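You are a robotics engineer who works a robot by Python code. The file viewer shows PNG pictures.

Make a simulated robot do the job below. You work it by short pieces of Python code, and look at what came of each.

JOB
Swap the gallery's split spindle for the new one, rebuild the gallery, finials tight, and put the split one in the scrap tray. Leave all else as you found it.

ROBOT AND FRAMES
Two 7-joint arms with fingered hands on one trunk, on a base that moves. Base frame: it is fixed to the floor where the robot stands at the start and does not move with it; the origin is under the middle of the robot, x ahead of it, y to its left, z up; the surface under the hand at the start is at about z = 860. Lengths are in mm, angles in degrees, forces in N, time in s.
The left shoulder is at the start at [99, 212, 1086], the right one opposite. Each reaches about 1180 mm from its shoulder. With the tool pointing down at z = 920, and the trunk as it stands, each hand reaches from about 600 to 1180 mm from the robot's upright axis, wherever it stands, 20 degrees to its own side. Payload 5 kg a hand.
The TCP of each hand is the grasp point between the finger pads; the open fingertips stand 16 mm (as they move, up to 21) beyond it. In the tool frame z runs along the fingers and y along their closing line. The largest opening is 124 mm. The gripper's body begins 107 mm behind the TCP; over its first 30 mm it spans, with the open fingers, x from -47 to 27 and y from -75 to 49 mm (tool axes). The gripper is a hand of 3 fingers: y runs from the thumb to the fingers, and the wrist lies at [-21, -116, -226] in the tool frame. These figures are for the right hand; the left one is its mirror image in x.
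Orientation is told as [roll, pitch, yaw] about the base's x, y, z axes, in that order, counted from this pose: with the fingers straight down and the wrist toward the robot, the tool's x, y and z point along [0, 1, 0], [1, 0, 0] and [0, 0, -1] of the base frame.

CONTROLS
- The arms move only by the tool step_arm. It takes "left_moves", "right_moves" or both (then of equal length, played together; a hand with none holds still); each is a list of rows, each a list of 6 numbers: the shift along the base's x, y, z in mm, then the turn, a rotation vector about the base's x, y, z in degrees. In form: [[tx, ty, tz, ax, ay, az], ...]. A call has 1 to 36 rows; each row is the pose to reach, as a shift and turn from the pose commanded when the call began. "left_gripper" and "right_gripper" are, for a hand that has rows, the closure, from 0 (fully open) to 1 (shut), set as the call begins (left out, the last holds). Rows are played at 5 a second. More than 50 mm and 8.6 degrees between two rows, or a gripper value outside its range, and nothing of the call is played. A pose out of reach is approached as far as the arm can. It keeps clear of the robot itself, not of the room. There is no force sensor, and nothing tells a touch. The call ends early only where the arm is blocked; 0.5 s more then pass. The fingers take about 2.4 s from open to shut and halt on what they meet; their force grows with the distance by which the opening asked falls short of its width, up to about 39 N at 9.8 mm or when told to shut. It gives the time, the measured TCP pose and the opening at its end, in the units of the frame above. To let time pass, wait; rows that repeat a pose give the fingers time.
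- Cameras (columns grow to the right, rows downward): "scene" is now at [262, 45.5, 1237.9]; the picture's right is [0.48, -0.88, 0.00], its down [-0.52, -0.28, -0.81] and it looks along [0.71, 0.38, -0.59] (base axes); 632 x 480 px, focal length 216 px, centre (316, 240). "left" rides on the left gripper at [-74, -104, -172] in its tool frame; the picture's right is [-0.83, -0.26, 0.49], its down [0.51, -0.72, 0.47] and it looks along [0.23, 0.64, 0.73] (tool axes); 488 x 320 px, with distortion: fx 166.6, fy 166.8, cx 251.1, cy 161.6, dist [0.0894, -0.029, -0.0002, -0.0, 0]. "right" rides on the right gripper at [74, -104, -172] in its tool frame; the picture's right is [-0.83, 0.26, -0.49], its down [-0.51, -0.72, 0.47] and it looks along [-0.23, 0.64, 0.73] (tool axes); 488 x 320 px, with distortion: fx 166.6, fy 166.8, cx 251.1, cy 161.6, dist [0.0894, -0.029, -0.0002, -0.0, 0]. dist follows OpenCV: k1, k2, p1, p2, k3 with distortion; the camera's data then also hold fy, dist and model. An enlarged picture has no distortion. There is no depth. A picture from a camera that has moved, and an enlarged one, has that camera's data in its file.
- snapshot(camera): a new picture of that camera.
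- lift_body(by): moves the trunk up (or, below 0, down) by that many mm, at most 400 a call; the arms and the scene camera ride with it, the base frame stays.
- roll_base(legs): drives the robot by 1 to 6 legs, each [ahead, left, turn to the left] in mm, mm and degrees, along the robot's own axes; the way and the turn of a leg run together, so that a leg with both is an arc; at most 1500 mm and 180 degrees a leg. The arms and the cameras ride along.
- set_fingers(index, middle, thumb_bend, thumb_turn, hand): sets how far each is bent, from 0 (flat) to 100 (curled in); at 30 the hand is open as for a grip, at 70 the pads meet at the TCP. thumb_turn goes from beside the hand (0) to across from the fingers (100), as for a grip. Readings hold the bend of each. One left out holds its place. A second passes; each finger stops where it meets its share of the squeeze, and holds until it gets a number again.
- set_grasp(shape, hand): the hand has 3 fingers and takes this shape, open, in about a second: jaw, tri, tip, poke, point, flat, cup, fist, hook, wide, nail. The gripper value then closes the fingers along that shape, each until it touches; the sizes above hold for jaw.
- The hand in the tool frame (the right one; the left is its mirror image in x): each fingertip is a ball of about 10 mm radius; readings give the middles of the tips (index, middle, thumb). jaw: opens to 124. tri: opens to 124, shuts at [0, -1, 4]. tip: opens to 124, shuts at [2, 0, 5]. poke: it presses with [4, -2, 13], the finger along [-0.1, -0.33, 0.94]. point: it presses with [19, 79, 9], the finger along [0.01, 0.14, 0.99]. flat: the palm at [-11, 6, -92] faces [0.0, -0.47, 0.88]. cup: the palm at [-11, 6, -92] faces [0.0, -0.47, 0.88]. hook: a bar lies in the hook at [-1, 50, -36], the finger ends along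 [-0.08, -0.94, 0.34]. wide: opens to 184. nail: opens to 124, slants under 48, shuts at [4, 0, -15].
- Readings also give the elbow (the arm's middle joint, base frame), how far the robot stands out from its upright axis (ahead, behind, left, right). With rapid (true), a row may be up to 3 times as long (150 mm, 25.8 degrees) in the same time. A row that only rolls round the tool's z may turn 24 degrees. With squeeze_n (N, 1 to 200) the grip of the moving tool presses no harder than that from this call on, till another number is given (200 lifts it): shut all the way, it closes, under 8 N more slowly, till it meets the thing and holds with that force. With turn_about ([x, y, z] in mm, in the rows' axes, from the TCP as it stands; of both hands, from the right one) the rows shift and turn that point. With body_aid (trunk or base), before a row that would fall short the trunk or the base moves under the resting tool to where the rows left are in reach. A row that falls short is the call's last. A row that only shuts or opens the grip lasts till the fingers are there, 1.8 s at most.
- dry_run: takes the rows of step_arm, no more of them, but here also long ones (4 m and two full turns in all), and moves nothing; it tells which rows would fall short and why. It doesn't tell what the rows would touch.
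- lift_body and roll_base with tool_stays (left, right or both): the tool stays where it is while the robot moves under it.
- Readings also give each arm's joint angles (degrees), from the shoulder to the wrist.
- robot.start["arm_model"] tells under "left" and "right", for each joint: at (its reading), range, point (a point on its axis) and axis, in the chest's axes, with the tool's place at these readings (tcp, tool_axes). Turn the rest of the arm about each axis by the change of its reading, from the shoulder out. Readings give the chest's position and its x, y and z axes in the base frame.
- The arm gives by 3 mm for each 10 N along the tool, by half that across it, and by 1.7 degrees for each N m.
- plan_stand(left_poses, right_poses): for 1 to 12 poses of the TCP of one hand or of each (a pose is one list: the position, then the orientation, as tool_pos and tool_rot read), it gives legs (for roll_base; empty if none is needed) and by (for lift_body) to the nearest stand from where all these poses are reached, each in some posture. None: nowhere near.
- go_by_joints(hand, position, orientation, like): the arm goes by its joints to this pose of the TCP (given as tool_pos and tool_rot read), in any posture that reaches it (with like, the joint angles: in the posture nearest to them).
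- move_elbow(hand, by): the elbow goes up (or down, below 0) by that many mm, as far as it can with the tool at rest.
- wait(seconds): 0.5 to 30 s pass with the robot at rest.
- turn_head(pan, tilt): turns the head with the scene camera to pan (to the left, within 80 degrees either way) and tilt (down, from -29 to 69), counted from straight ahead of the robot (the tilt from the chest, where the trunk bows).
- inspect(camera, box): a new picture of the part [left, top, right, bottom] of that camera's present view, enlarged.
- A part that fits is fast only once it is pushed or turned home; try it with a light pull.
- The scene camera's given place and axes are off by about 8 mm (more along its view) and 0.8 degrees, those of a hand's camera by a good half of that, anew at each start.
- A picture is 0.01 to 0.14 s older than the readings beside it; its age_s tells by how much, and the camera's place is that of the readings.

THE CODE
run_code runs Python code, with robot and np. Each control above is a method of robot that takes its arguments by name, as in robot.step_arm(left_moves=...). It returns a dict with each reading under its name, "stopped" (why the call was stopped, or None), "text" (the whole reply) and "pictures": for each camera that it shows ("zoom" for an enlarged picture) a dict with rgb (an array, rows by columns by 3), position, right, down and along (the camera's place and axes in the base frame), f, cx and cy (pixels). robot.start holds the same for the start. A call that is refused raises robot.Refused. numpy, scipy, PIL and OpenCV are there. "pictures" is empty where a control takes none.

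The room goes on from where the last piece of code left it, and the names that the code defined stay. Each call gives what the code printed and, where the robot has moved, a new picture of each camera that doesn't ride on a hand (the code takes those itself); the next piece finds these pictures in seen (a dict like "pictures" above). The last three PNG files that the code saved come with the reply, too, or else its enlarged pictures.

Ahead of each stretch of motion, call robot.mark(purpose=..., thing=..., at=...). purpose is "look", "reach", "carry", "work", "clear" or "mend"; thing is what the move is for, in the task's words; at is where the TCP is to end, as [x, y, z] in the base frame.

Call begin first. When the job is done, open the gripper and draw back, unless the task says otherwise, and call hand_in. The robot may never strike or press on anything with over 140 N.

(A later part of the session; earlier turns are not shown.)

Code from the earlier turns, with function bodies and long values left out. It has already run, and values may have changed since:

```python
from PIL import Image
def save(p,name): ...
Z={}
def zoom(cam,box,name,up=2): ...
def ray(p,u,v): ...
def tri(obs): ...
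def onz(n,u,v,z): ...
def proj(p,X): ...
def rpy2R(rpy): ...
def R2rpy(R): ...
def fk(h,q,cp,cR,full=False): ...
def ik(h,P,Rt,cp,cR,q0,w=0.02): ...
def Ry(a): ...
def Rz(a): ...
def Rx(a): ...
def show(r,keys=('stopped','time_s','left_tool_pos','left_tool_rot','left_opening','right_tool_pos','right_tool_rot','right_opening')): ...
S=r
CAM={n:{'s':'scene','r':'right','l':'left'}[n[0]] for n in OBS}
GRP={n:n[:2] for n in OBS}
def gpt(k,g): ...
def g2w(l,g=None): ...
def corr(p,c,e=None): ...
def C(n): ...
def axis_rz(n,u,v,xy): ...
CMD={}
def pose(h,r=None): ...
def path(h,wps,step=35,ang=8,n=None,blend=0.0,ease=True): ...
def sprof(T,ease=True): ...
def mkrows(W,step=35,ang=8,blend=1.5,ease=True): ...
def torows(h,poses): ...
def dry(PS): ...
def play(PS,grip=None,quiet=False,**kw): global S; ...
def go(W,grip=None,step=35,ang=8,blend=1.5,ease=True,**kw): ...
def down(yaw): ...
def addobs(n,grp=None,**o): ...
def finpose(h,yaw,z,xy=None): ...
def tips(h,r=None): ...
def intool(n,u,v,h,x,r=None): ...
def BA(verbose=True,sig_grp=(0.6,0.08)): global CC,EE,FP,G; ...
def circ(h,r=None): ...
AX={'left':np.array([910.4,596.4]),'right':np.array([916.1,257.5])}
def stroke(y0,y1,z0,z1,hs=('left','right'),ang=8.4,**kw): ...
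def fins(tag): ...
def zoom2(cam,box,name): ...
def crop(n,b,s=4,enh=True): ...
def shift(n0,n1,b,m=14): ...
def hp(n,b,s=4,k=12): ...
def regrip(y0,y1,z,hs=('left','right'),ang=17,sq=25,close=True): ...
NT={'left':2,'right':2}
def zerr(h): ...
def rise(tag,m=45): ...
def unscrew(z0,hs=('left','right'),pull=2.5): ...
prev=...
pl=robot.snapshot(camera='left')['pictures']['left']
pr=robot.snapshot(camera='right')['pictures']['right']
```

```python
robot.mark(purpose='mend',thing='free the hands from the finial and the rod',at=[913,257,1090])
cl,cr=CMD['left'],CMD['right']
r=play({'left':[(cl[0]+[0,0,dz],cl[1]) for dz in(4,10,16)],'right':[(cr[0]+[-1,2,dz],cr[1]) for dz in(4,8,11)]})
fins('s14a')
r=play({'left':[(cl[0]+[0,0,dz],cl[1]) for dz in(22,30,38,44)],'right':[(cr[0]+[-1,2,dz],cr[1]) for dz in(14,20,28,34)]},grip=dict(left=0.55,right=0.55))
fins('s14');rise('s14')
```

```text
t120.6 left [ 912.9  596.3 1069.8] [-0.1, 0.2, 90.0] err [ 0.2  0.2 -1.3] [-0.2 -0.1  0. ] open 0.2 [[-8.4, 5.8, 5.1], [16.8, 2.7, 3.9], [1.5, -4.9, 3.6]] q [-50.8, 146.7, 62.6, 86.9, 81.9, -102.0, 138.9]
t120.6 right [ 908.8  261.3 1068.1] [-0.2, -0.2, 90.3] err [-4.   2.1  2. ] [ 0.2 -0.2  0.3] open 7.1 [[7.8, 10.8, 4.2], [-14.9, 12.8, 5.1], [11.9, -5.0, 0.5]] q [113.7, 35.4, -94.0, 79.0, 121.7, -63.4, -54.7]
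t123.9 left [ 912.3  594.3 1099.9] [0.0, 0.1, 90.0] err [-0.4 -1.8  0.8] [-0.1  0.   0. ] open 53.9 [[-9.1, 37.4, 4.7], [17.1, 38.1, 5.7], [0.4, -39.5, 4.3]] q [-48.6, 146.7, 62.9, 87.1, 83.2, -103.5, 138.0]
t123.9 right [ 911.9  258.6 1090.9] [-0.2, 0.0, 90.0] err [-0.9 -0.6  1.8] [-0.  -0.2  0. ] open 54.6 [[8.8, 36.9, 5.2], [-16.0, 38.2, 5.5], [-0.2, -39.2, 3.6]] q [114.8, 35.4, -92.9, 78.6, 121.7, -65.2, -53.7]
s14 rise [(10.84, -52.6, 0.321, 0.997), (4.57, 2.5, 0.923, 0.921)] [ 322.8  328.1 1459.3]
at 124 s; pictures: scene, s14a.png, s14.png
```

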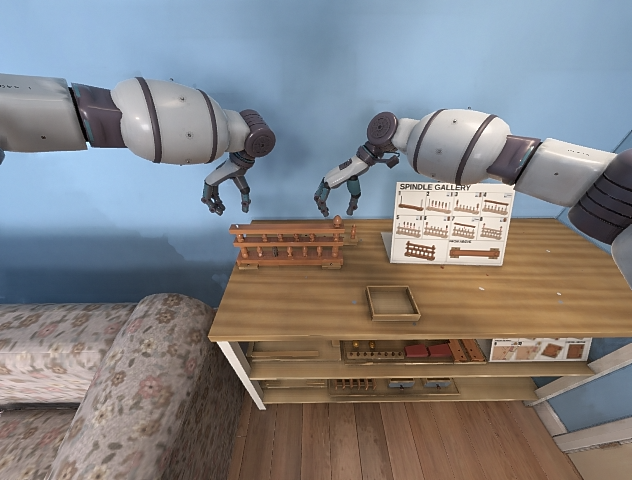

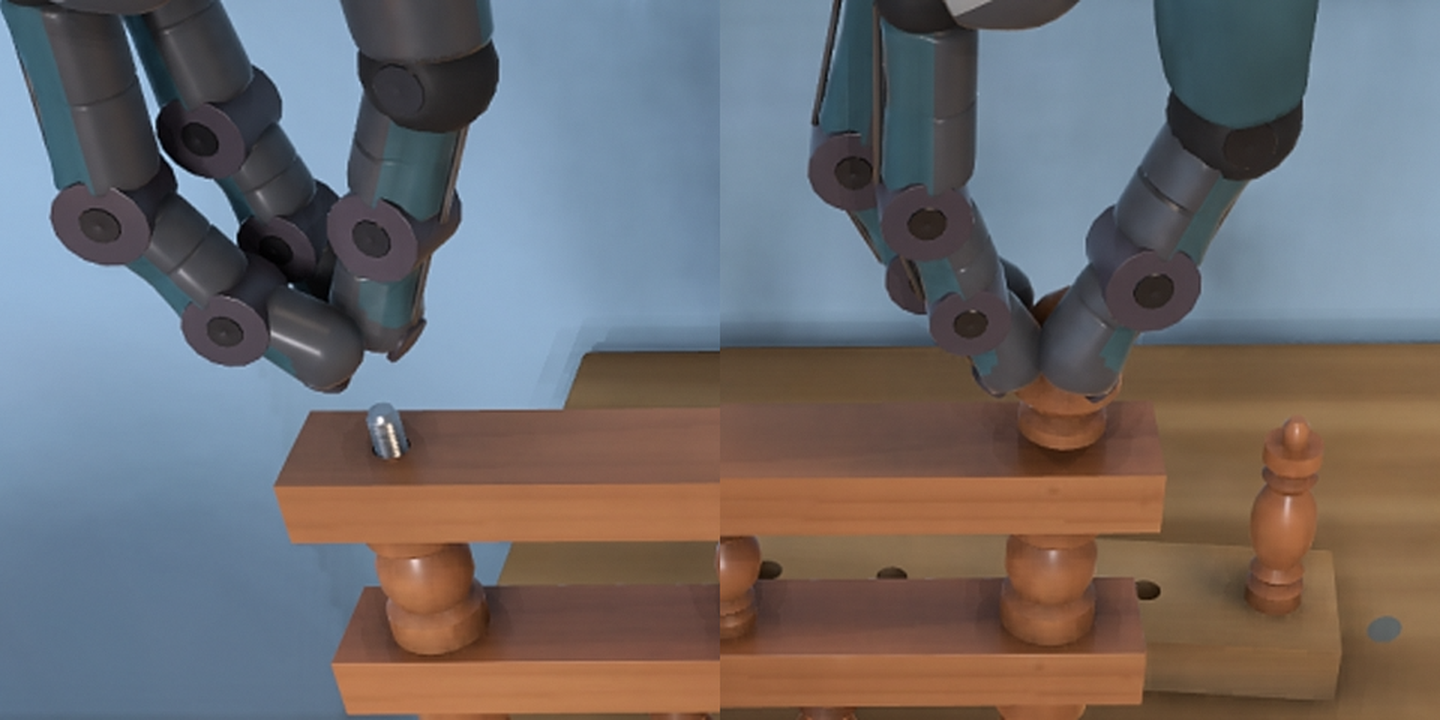

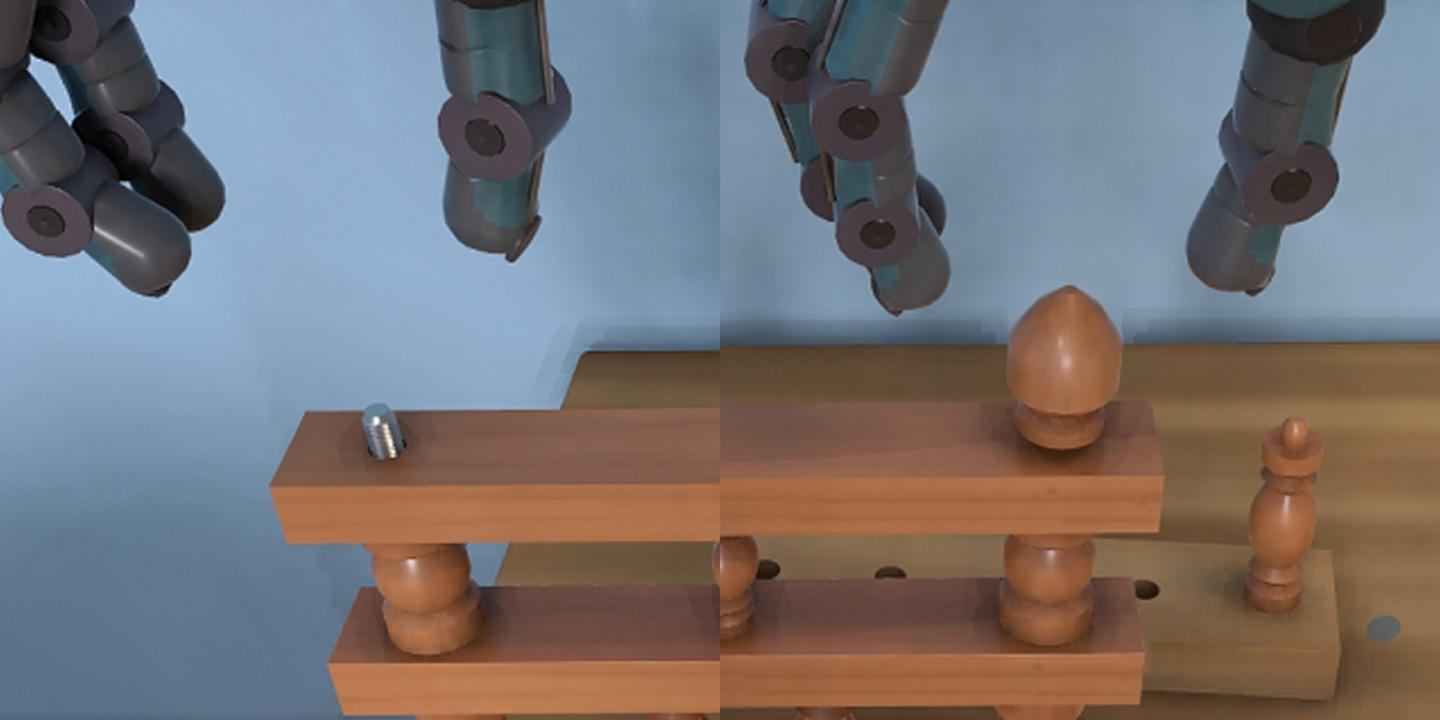

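```python
pl=robot.snapshot(camera='left')['pictures']['left'];pr=robot.snapshot(camera='right')['pictures']['right']
Image.fromarray(np.vstack([pl['rgb'],pr['rgb']])).resize((976,1280),Image.LANCZOS).save('a.png')
zoom('scene',[225,205,400,290],'m6')
print(S['text'])
```

```text
m6 (480, 632, 3) {'position': array([ 322.8,  328.1, 1459.3]), 'right': array([-0., -1.,  0.]), 'down': array([-0.64,  0.  , -0.77]), 'along': array([ 0.77, -0.  , -0.64]), 'f': np.float64(781.7), 'cx': np.float64(328.6), 'cy': np.float64(212.9), 'age_s': np.float64(0.031), 'up': np.int64(2)}
time_s: 123.9
left_tool_pos: [912.3, 594.3, 1099.9]
left_tool_rot: [0.0, 0.1, 90.0]
left_opening: 53.9
left_shape: jaw
left_bend: [52.0, 52.0, 54.0, 100.0]
left_fingertips: [[-9.1, 37.4, 4.7], [17.1, 38.1, 5.7], [0.4, -39.5, 4.3]]
left_joint angles: [-48.6, 146.7, 62.9, 87.1, 83.2, -103.5, 138.0]
left_elbow: [576.9, 777.8, 1423.4]
right_tool_pos: [911.9, 258.6, 1090.9]
right_tool_rot: [-0.2, 0.0, 90.0]
right_opening: 54.6
right_shape: jaw
right_bend: [52.0, 52.0, 53.0, 100.0]
right_fingertips: [[8.8, 36.9, 5.2], [-16.0, 38.2, 5.5], [-0.2, -39.2, 3.6]]
right_joint angles: [114.8, 35.4, -92.9, 78.6, 121.7, -65.2, -53.7]
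right_elbow: [583.2, -130.1, 1316.1]
left joints allow a turn about the tool's z of: [230.0, -10.0]
right joints allow a turn about the tool's z of: [230.0, -120.0]
trunk travel left (down, up): [-484.0, 79.0]
robot x, y, heading: [118.7, 330.1, -0.3]
stands out: [881.0, 260.0, 543.0, 543.0]
chest position: [158.7, 328.5, 1303.9]
chest axes: [[0.9299, -0.0032, -0.3679], [0.0035, 1.0, 0.0], [0.3679, -0.0013, 0.9299]]
head pan, tilt: [0.1, 39.9]
at 124 s; pictures: a.png, m6.png
```

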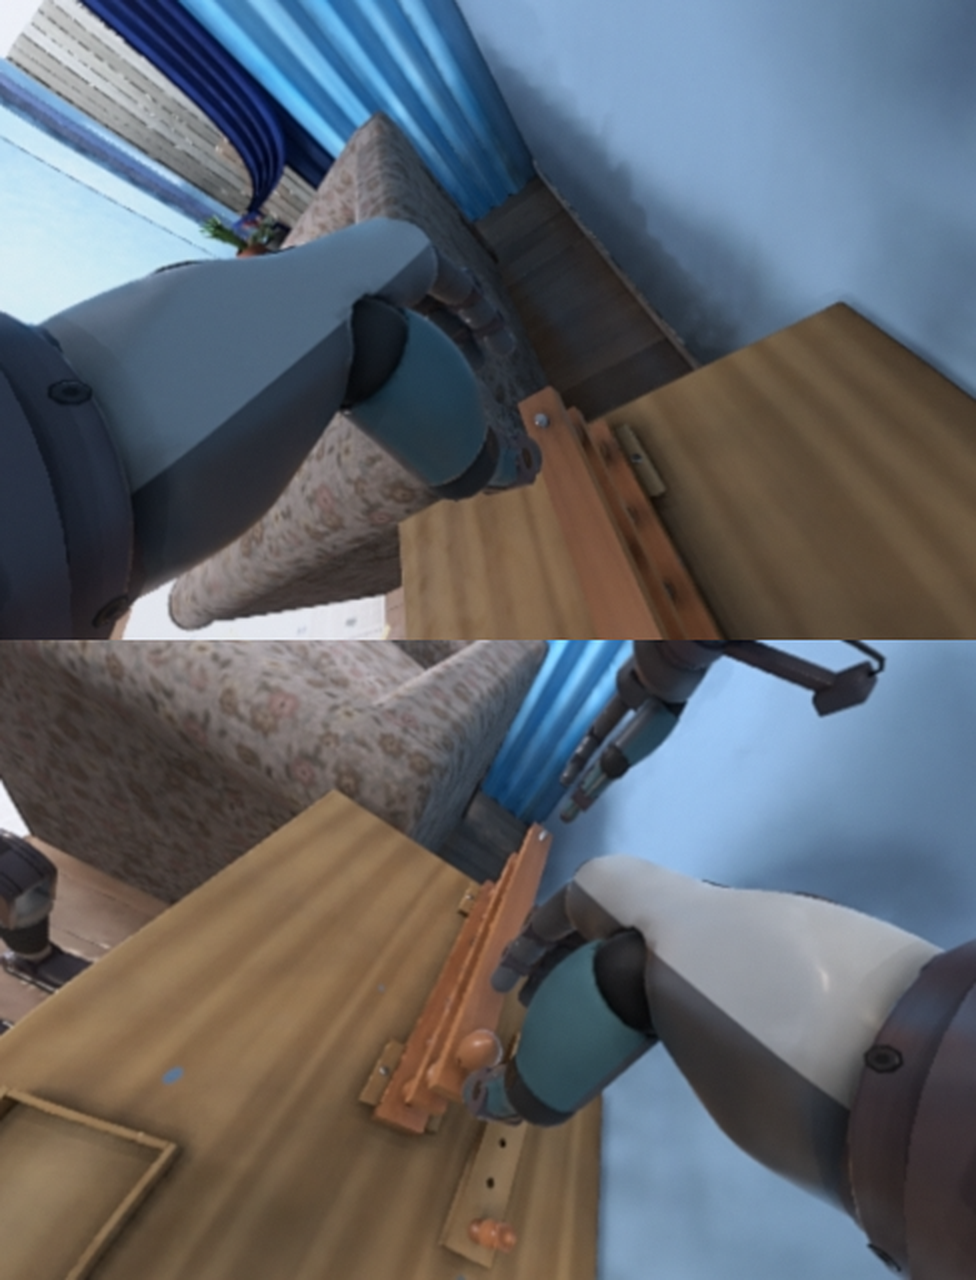

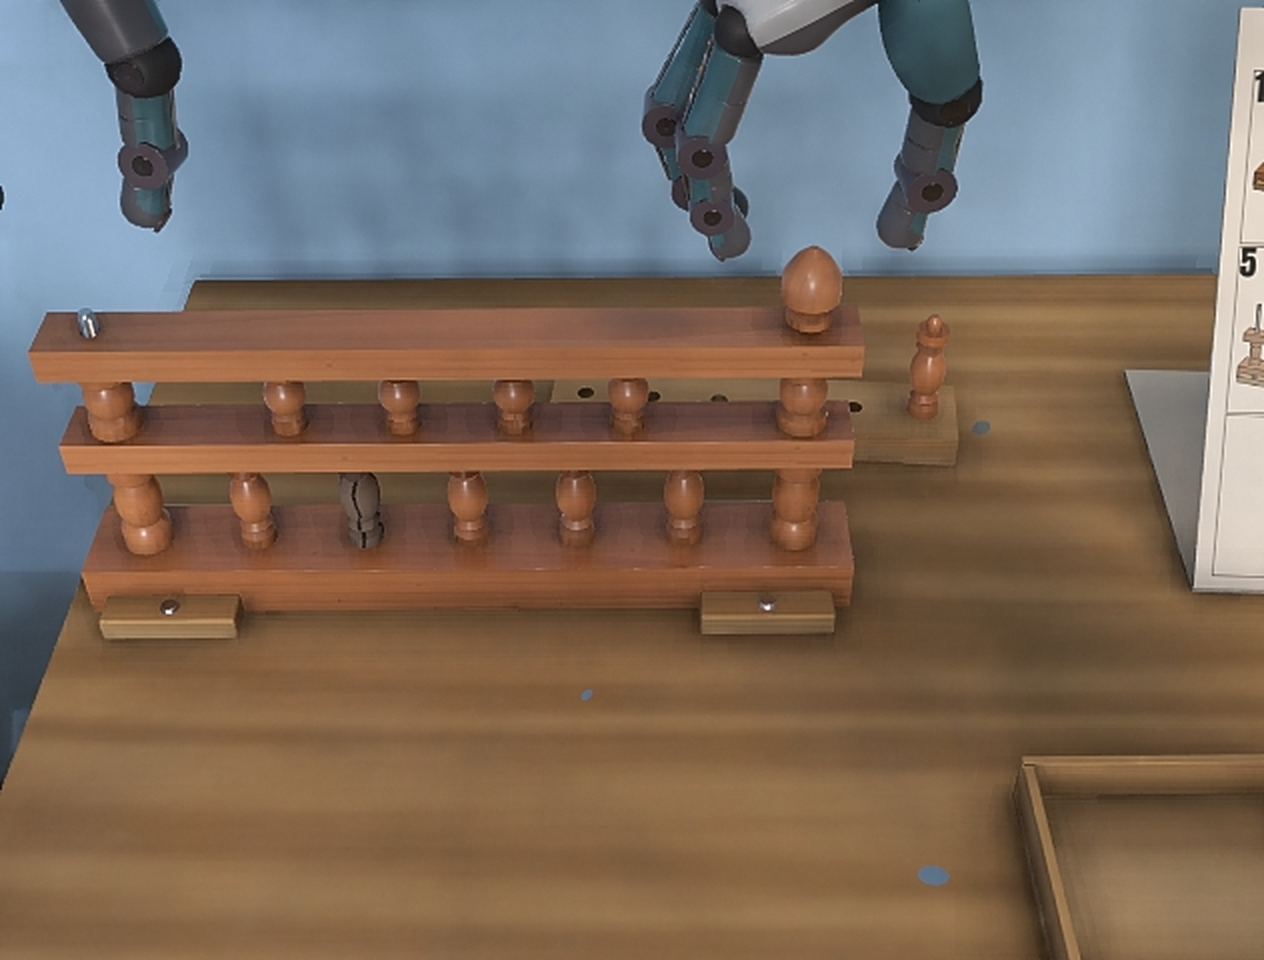

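```python
robot.mark(purpose='look',thing='the fallen left finial',at=[990,850,1110])
PS=mkrows({'left':[([990,850,1110],down(0))]});dry(PS)
r=play(PS)
pl=robot.snapshot(camera='left')['pictures']['left']
Image.fromarray(pl['rgb']).resize((1464,960),Image.LANCZOS).save('a.png')
```

```text
every row is in reach
left fingertips at the last pose, as now bent (base frame): [[1027.0, 841.0, 1105.0], [1027.0, 866.0, 1105.0], [950.0, 850.0, 1106.0]]
t128.5 left [ 990.1  852.  1108.7] [-0.2, 0.0, -0.2] err [ 0.1  2.  -1.3] [-0.2  0.  -0.2] open 54.4 [[-9.1, 37.4, 4.7], [15.0, 38.0, 4.9], [0.4, -39.5, 4.3]] q [-49.4, 119.9, 65.5, 75.6, 90.7, -48.7, 17.4]
at 128 s; pictures: scene, a.png
```

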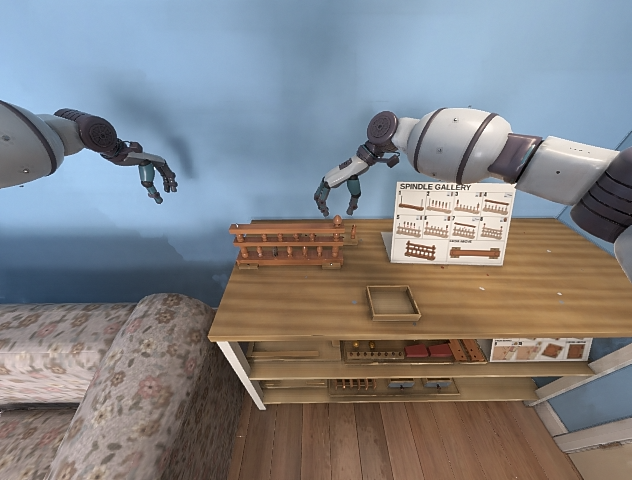

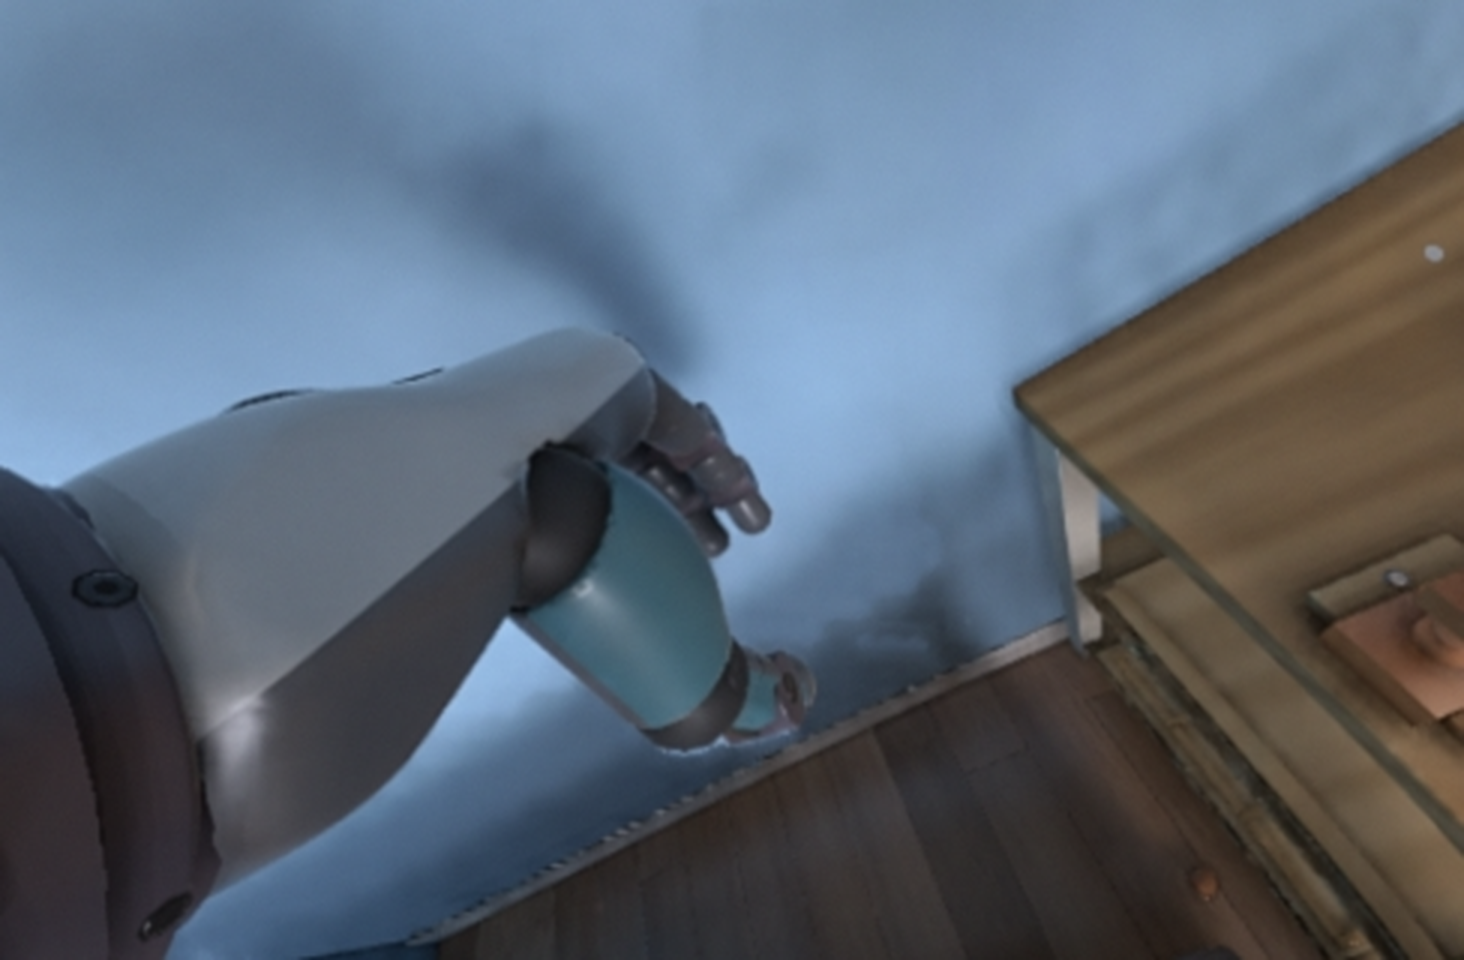

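```python
zoom('left',[330,195,488,320],'l15')
zoom('left',[372,270,432,320],'l15b')
def onzc(n,u,v,z):
    o,d=ray(C(n),u,v);return o+d*(z-o[2])/d[2]
```

```text
l15 (321, 488, 3) {'position': array([ 884.3,  776.9, 1279.1]), 'right': array([-0.26, -0.83, -0.49]), 'down': array([-0.72,  0.51, -0.47]), 'along': array([ 0.64,  0.23, -0.73]), 'f': np.float64(433.7), 'cx': np.float64(-154.4), 'cy': np.float64(-81.7), 'age_s': np.float64(0.03), 'up': np.int64(2)}
l15b (321, 488, 3) {'position': array([ 884.3,  776.9, 1279.1]), 'right': array([-0.26, -0.83, -0.49]), 'down': array([-0.72,  0.51, -0.47]), 'along': array([ 0.64,  0.23, -0.73]), 'f': np.float64(1136.7), 'cx': np.float64(-721.3), 'cy': np.float64(-691.7), 'age_s': np.float64(0.03), 'up': np.int64(2)}
at 128 s; pictures: l15.png, l15b.png
```

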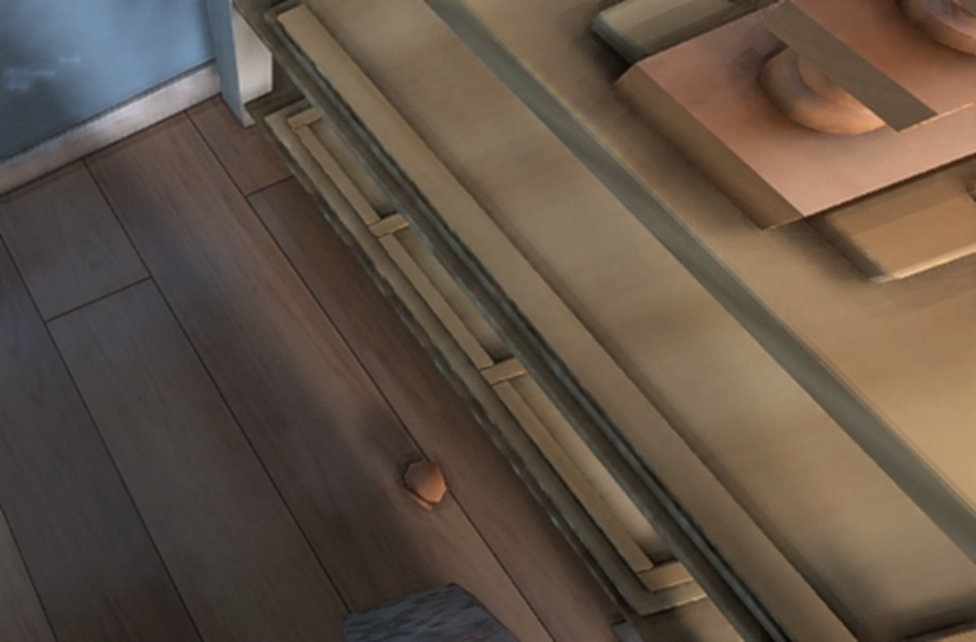

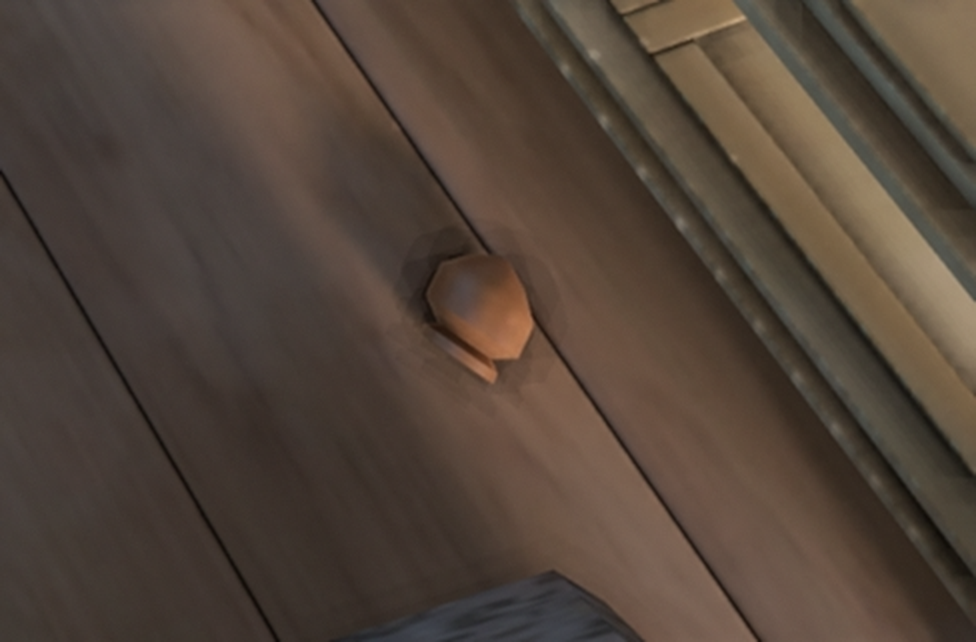

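```python
print('finial',onzc('l15b',480,305,14),onzc('l15b',463,355,11),onzc('l15b',508,262,14))
print('back leg',onzc('l15',245,127,0),'front leg',onzc('l15',625,630,0),'wall',onzc('l15',220,95,0),onzc('l15',0,197,0))
for z in(0,400,700,800): print('sofa corner',z,onzc('l15',452,583,z),onzc('l15',345,620,z),onzc('l15',518,641,z))
for z in(100,150,200,250): print('shelf',z,onzc('l15',265,118,z),onzc('l15',640,615,z))
r=robot.snapshot(camera='scene');Z['s15']=r['pictures']['scene'];Z['s15']['up']=1
zoom('scene',[130,280,330,432],'s15b')
print(onzc('s15',264,410,0),onzc('s15',228,478,0),onzc('s15',245,385,0),onzc('s15',209,336,860))
print('sofa back',onzc('m3',300,190,0),onzc('m3',390,400,0),onzc('m3',438,505,0))
```

```text
finial [790.82 698.56  14.  ] [779.25 713.33  11.  ] [799.52 681.65  14.  ]
back leg [1136.53  642.13    0.  ] front leg [661.9  627.53   0.  ] wall [1180.54  644.29    0.  ] [1176.44  949.69    0.  ]
sofa corner 0 [718.11 728.55   0.  ] [714.5  831.12   0.  ] [672.12 707.6   -0.  ]
sofa corner 400 [770.52 744.01 400.  ] [768.04 814.54 400.  ] [738.9 729.6 400. ]
sofa corner 700 [809.83 755.6  700.  ] [808.2  802.11 700.  ] [788.98 746.11 700.  ]
sofa corner 800 [822.94 759.47 800.  ] [821.58 797.96 800.  ] [805.68 751.61 800.  ]
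shelf 100 [1117.23  629.6   100.  ] [685.03 623.21 100.  ]
shelf 150 [1107.43  635.89  150.  ] [693.54 629.77 150.  ]
shelf 200 [1097.64  642.18  200.  ] [702.05 636.33 200.  ]
shelf 250 [1087.84  648.46  250.  ] [710.55 642.88 250.  ]
s15b (480, 632, 3) {'position': array([ 323.6,  328.3, 1457.9]), 'right': array([-0., -1.,  0.]), 'down': array([-0.64,  0.  , -0.77]), 'along': array([ 0.77, -0.  , -0.64]), 'f': np.float64(683.5), 'cx': np.float64(587.6), 'cy': np.float64(-126.3), 'age_s': np.float64(0.026), 'up': np.int64(2)}
[625.78 609.61   0.  ] [376.41 726.19   0.  ] [742.53 743.04   0.  ] [612.66 630.58 860.  ]
Traceback (most recent call last):
  File "code41", line 9, in <module>
    print('sofa back',onzc('m3',300,190,0),onzc('m3',390,400,0),onzc('m3',438,505,0))
                      ~~~~^^^^^^^^^^^^^^^^
  File "code40", line 5, in onzc
    o,d=ray(C(n),u,v);return o+d*(z-o[2])/d[2]
            ~^^^
  File "code12", line 4, in C
    def C(n): return corr(Z[n],CC[CAM.get(n,{'s':'scene','r':'right','l':'left'}[n[0]])],EE.get(GRP.get(n)))
                                            ~~~~~~~~~~~~~~~~~~~~~~~~~~~~~~~~~~~~^^^^^^
KeyError: 'm'
at 128 s; pictures: s15b.png
```

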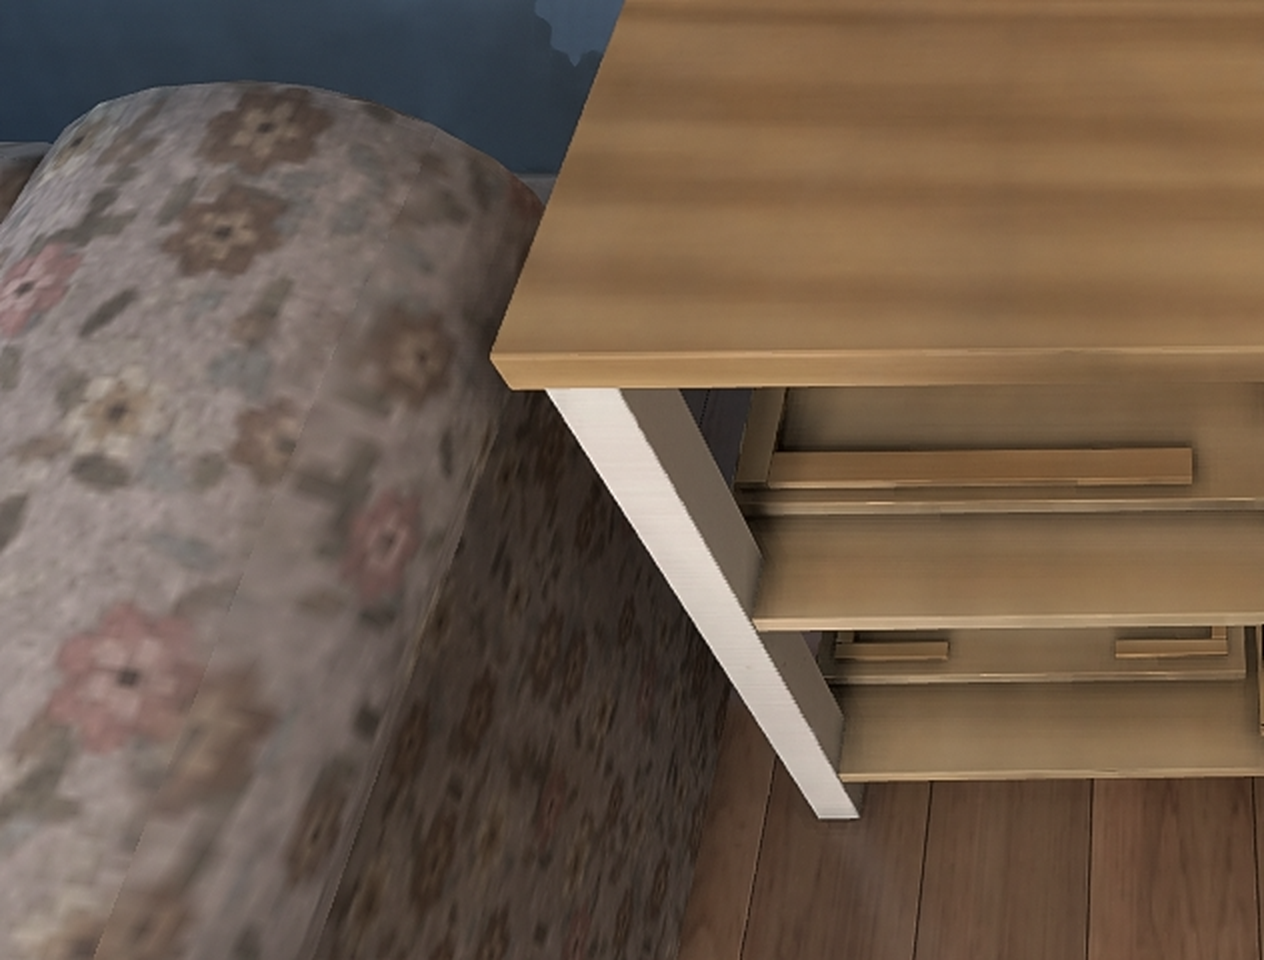

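```python
def C(n): return corr(Z[n],CC[CAM.get(n) or {'s':'scene','r':'right','l':'left'}[n[0]]],EE.get(GRP.get(n)))
robot.mark(purpose='reach',thing='right finial',at=[916,260,1052])
r=go({'right':[finpose('right',0,1080,AX['right']),finpose('right',0,1052,AX['right'])]},step=18,ang=8.4,blend=1)
zoom2('right',[195,150,285,260],'r16a')
r=play({'right':[CMD['right']]},grip=dict(right=1),squeeze_n=6)
print(circ('right'))
fins('s16');zoom('right',[195,150,285,260],'r16')
```

```text
t131.7 right [ 915.8  259.4 1052.6] [0.0, 0.0, 0.2] err [-0.  -0.4  0.6] [0.  0.  0.2] open 54.6 [[8.8, 36.9, 5.2], [-16.0, 38.2, 5.5], [-0.2, -39.2, 3.6]] q [131.7, 33.2, -117.5, 102.2, 64.4, -58.4, 79.6]
t133.8 right [ 915.8  259.3 1052.8] [0.0, 0.0, 0.2] err [-0.  -0.5  0.8] [0.  0.  0.2] open 15.3 [[9.9, 18.3, 6.4], [-15.6, 18.9, 5.1], [0.4, -21.8, 4.0]] q [131.7, 33.2, -117.5, 102.2, 64.4, -58.4, 79.7]
(array([-3.28,  0.25]), np.float64(22.352871939197602), array([ 916.06,  256.02, 1048.3 ]))
r16 (321, 488, 3) {'position': array([ 811.6,  332.1, 1225. ]), 'right': array([ 0.26, -0.83,  0.49]), 'down': array([-0.72, -0.51, -0.47]), 'along': array([ 0.64, -0.23, -0.73]), 'f': np.float64(498.3), 'cx': np.float64(276.4), 'cy': np.float64(34.5), 'age_s': np.float64(0.033), 'up': np.int64(2)}
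at 134 s; pictures: scene, s16.png, r16.png
```

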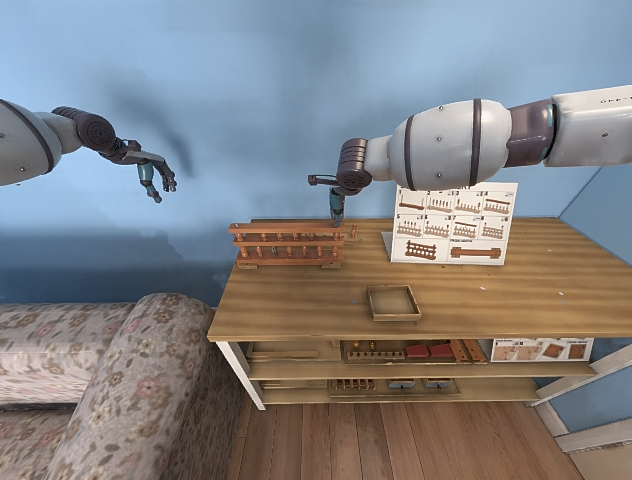

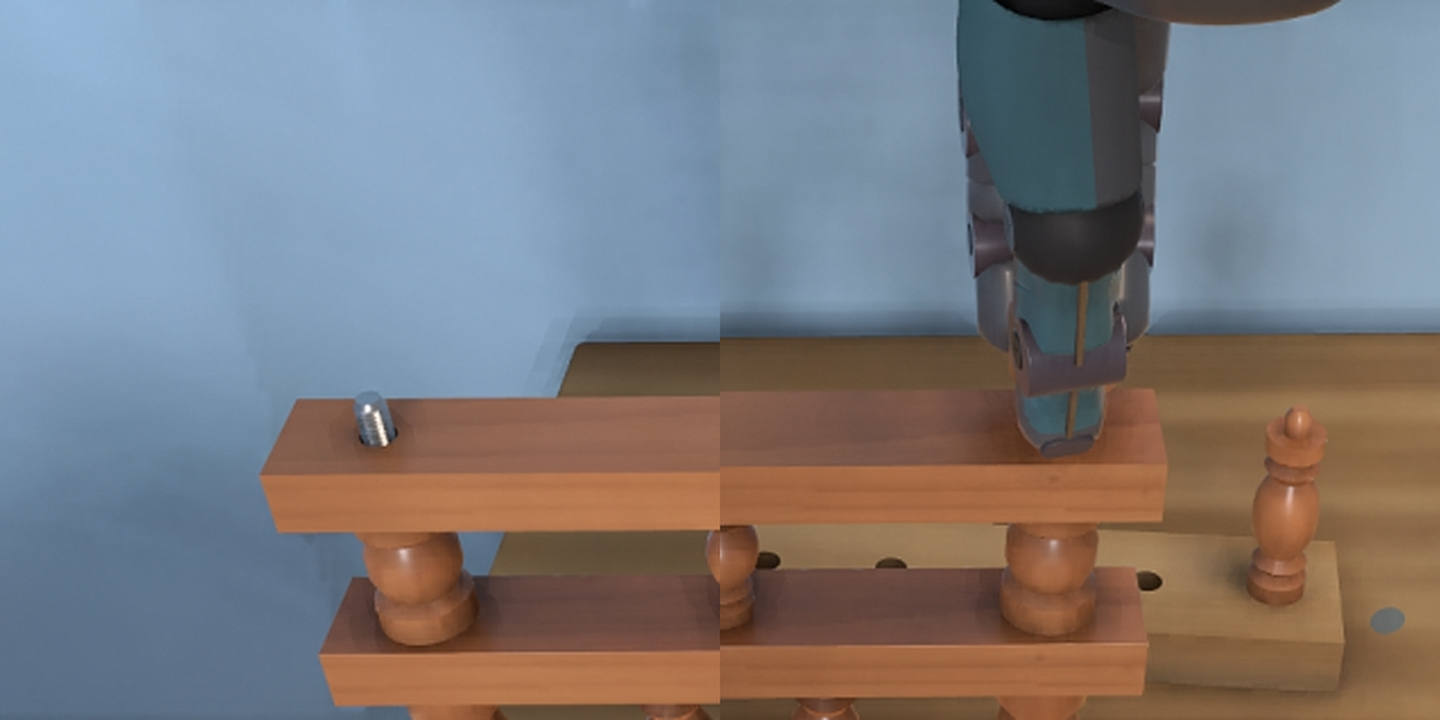

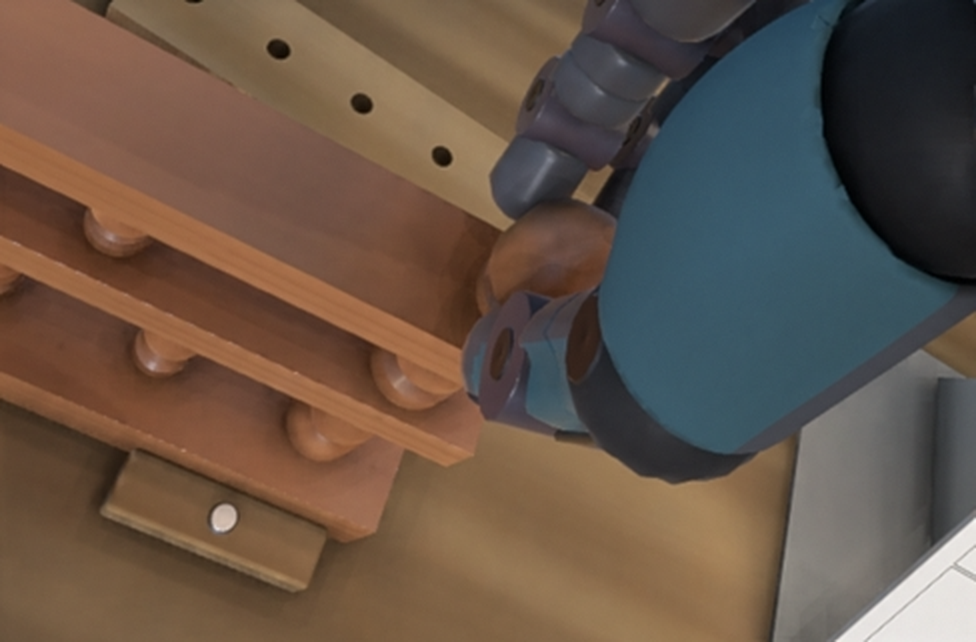

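```python
robot.mark(purpose='work',thing='lift the right finial off its rod',at=[916,260,1075])
r=play({'right':[finpose('right',0,z,AX['right']) for z in(1053.5,1055)]})
zoom2('right',[195,150,285,260],'r17');fins('s17')
Image.fromarray(np.hstack([crop(n,(205,75,325,195),4,False) for n in('r16a','r16','r17')])).save('a.png')
```

```text
t134.9 right [ 914.6  259.6 1057.1] [0.0, 0.0, 0.2] err [-1.2 -0.2  2.1] [0.  0.  0.2] open 17.3 [[8.3, 17.7, 6.3], [-15.6, 18.9, 5.1], [0.4, -21.8, 4.0]] q [131.8, 33.2, -117.4, 102.3, 64.5, -58.6, 79.5]
at 135 s; pictures: scene, s17.png, a.png
```

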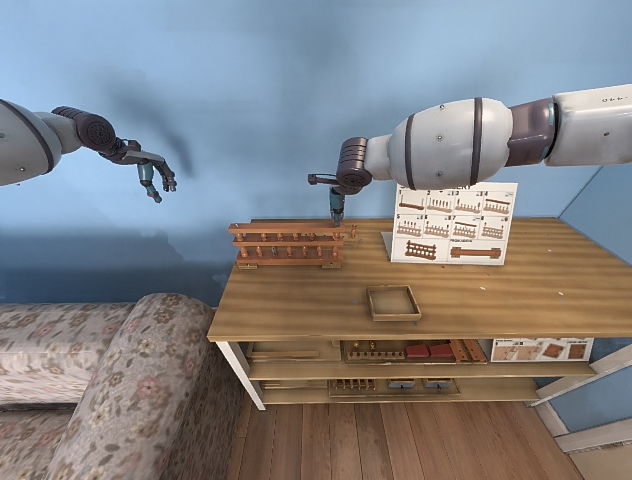

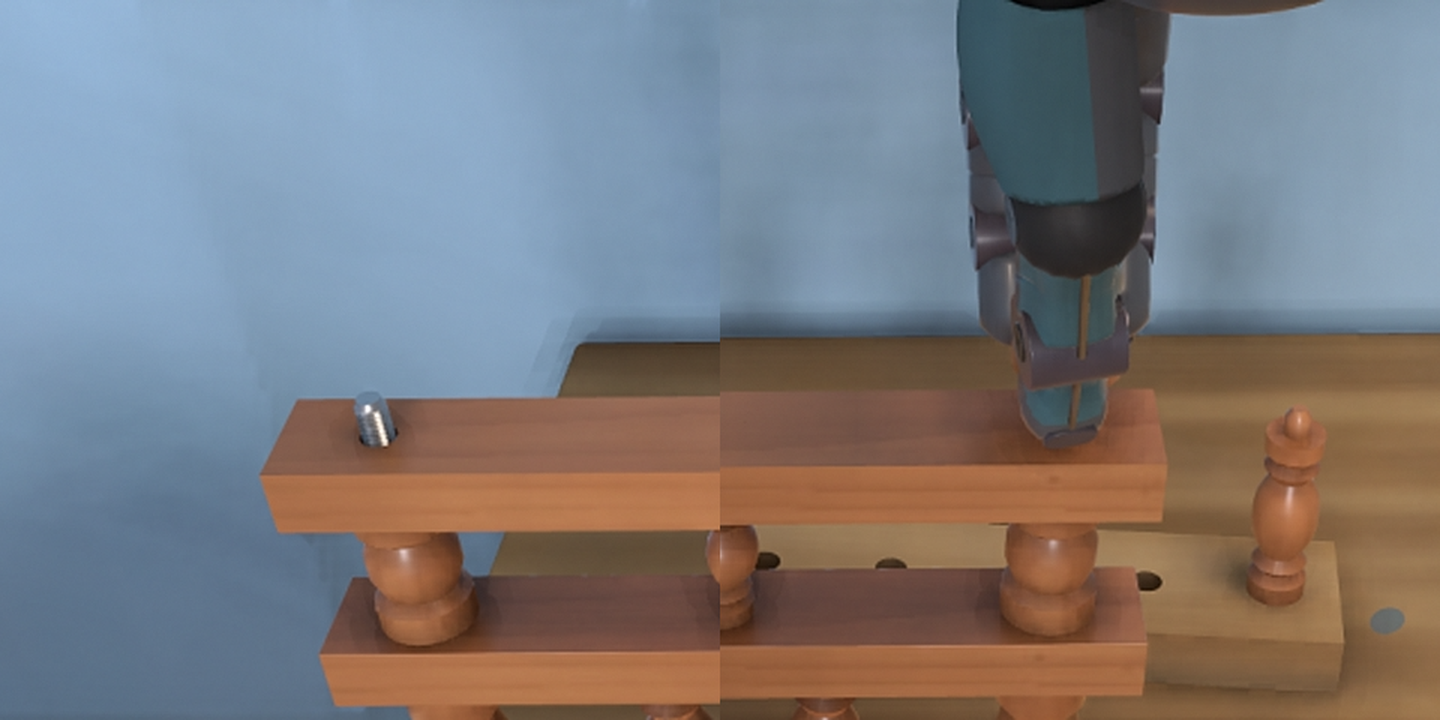

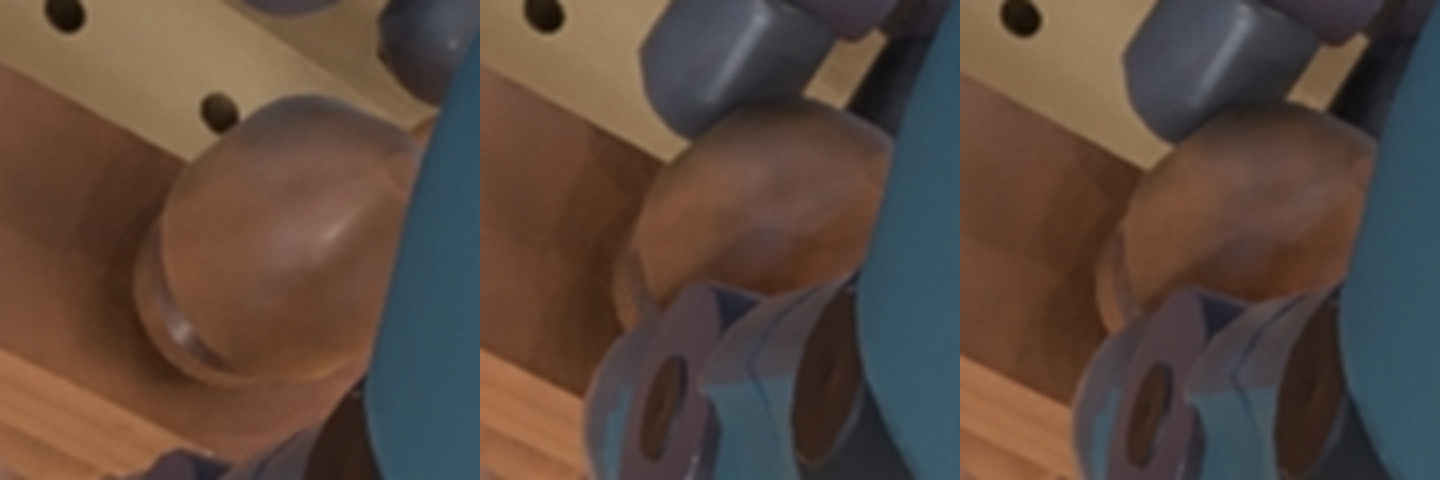

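```python
robot.mark(purpose='carry',thing='right finial',at=[795,302,884])
r=play({'right':[finpose('right',0,z,AX['right']) for z in(1059,1065,1073,1083)]})
zoom2('right',[195,150,285,260],'r18a')
PARK_R=np.array([795,300.])
if r['right_opening']>12:
    r=go({'right':[finpose('right',0,1085,[810,290]),finpose('right',0,892,PARK_R)]},step=28,blend=1.5)
zoom2('right',[195,150,285,260],'r18')
Image.fromarray(np.hstack([crop(n,(205,75,325,195),4,False) for n in('r17','r18a','r18')])).save('a.png')
zoom('scene',[280,230,385,310],'s18')
```

```text
t136.1 right [ 914.   258.4 1083.4] [0.0, 0.1, 0.2] err [-1.8 -1.4  0.4] [-0.   0.1  0.2] open 16.9 [[9.1, 18.0, 6.2], [-15.6, 18.9, 5.1], [0.4, -21.8, 4.0]] q [133.3, 33.5, -116.6, 102.1, 67.1, -59.5, 77.7]
t139.2 right [792.9 299.7 893.4] [0.0, 0.0, 0.2] err [-1.8 -2.6  1.4] [0.  0.  0.2] open 17.0 [[9.1, 18.0, 6.2], [-15.6, 18.9, 5.1], [1.4, -21.2, 3.9]] q [119.2, 30.4, -122.3, 114.8, 42.0, -64.0, 103.5]
s18 (480, 632, 3) {'position': array([ 323.2,  328. , 1458.2]), 'right': array([-0., -1., -0.]), 'down': array([-0.64,  0.  , -0.77]), 'along': array([ 0.77, -0.  , -0.64]), 'f': np.float64(1298.6), 'cx': np.float64(217.0), 'cy': np.float64(60.0), 'age_s': np.float64(0.022), 'up': np.int64(2)}
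at 139 s; pictures: scene, a.png, s18.png
```

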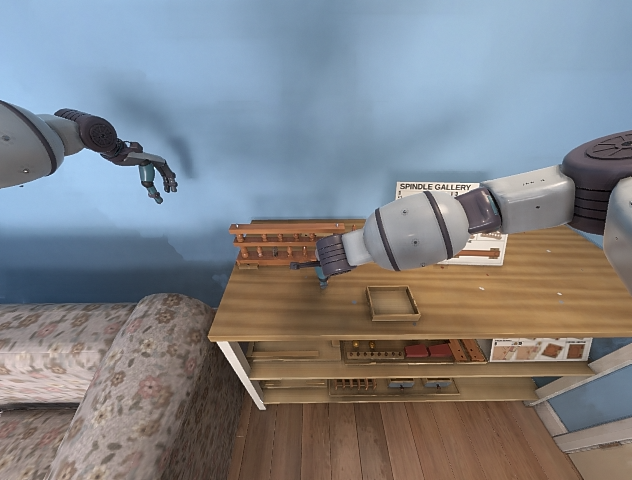

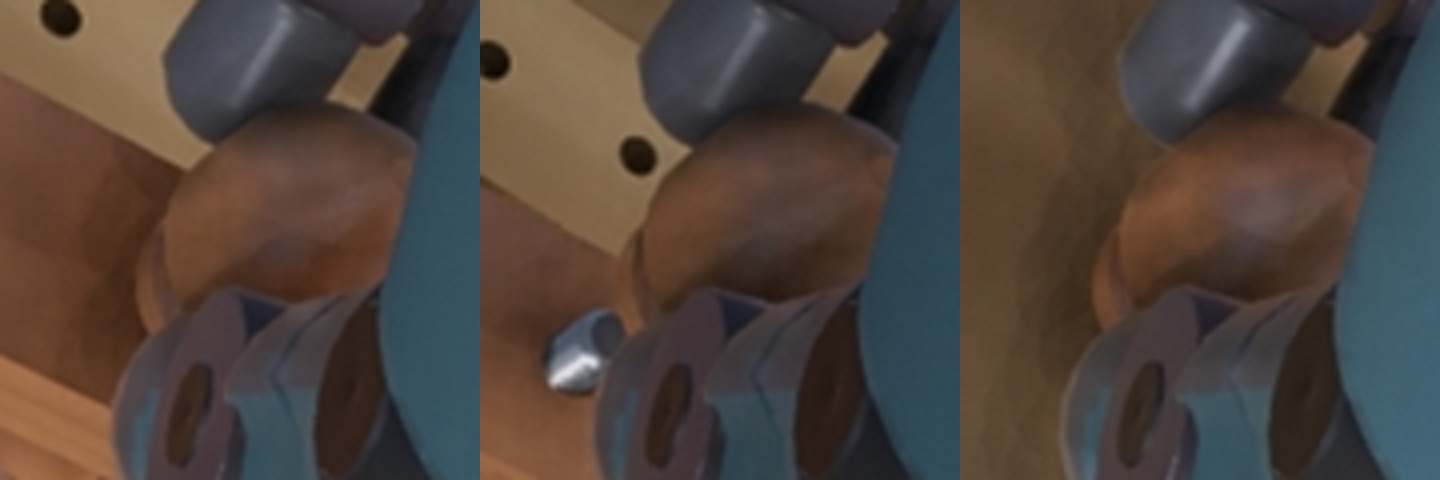

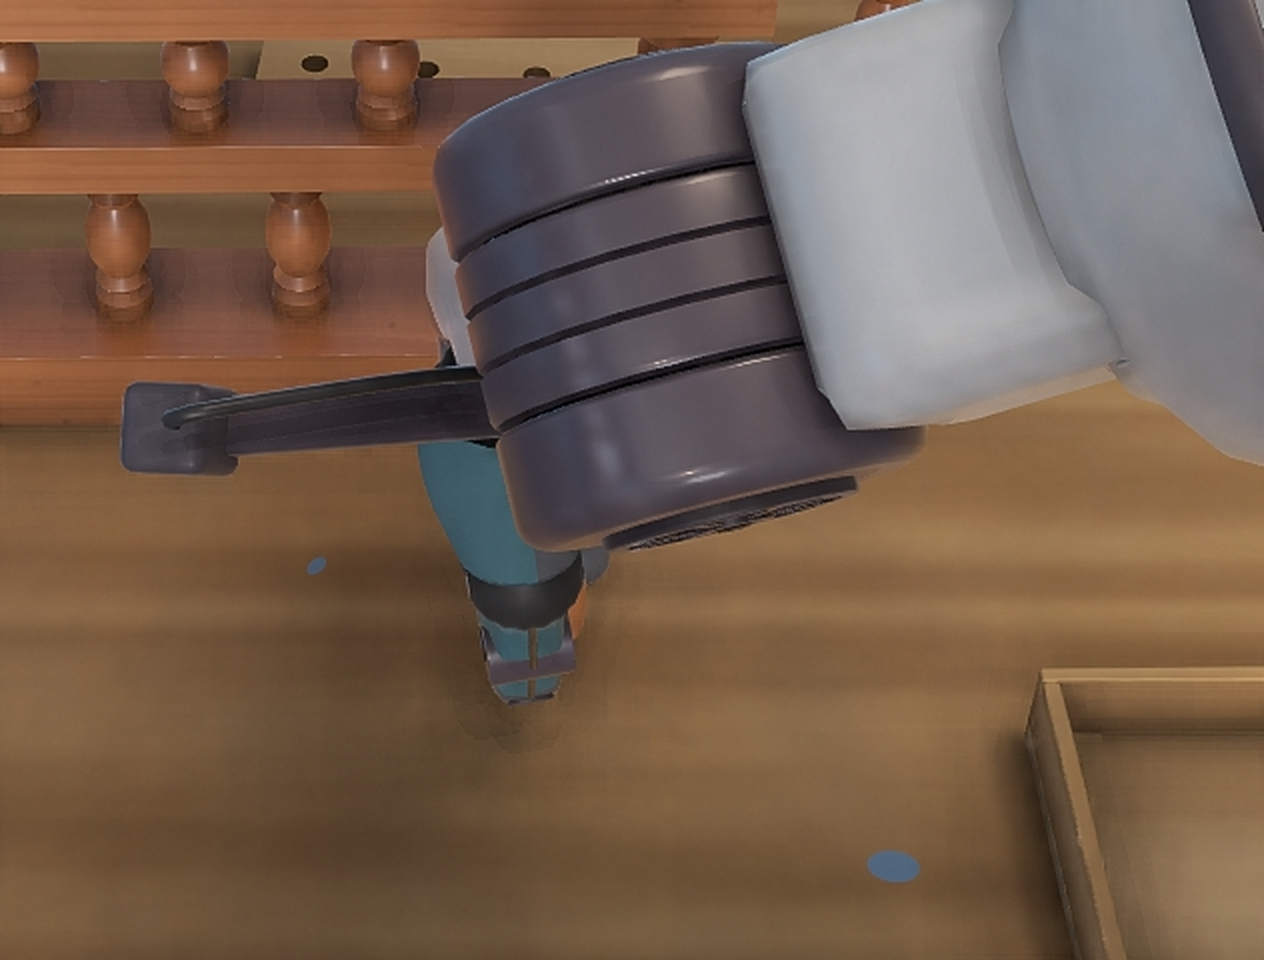

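```python
def sync(h,k=1.0):
    p,R=pose(h);CMD[h]=(CMD[h][0]+k*(p-CMD[h][0]),CMD[h][1])
sync('right',0.8)
p,R=CMD['right']
r=play({'right':[(np.r_[p[:2],z],R) for z in(888,885,883.2)]})
zoom2('right',[195,150,285,260],'r19a')
PARK_R=circ('right')[2][:2];print(PARK_R)
robot.mark(purpose='clear',thing='right finial',at=[793,300,950])
r=play({'right':[CMD['right']]},grip=dict(right=0.6))
zoom2('right',[195,150,285,260],'r19b')
Image.fromarray(np.hstack([crop(n,(205,75,325,195),4,False) for n in('r18','r19a','r19b')])).save('a.png')
```

```text
t140.3 right [794.2 301.2 882.9] [0.0, 0.0, 0.2] err [ 0.94  0.98 -0.3 ] [0.  0.  0.2] open 17.1 [[9.1, 18.0, 6.2], [-15.6, 18.9, 5.1], [1.4, -21.2, 3.9]] q [119.4, 29.9, -123.2, 114.5, 41.4, -63.5, 104.4]
[794.41 297.29]
t141.8 right [794.3 301.3 882.9] [0.0, 0.0, 0.2] err [ 1.04  1.08 -0.3 ] [0.  0.  0.2] open 48.0 [[9.0, 33.6, 4.5], [-16.2, 34.4, 4.9], [-0.5, -36.5, 3.2]] q [119.4, 29.9, -123.2, 114.5, 41.4, -63.5, 104.4]
at 142 s; pictures: scene, a.png
```

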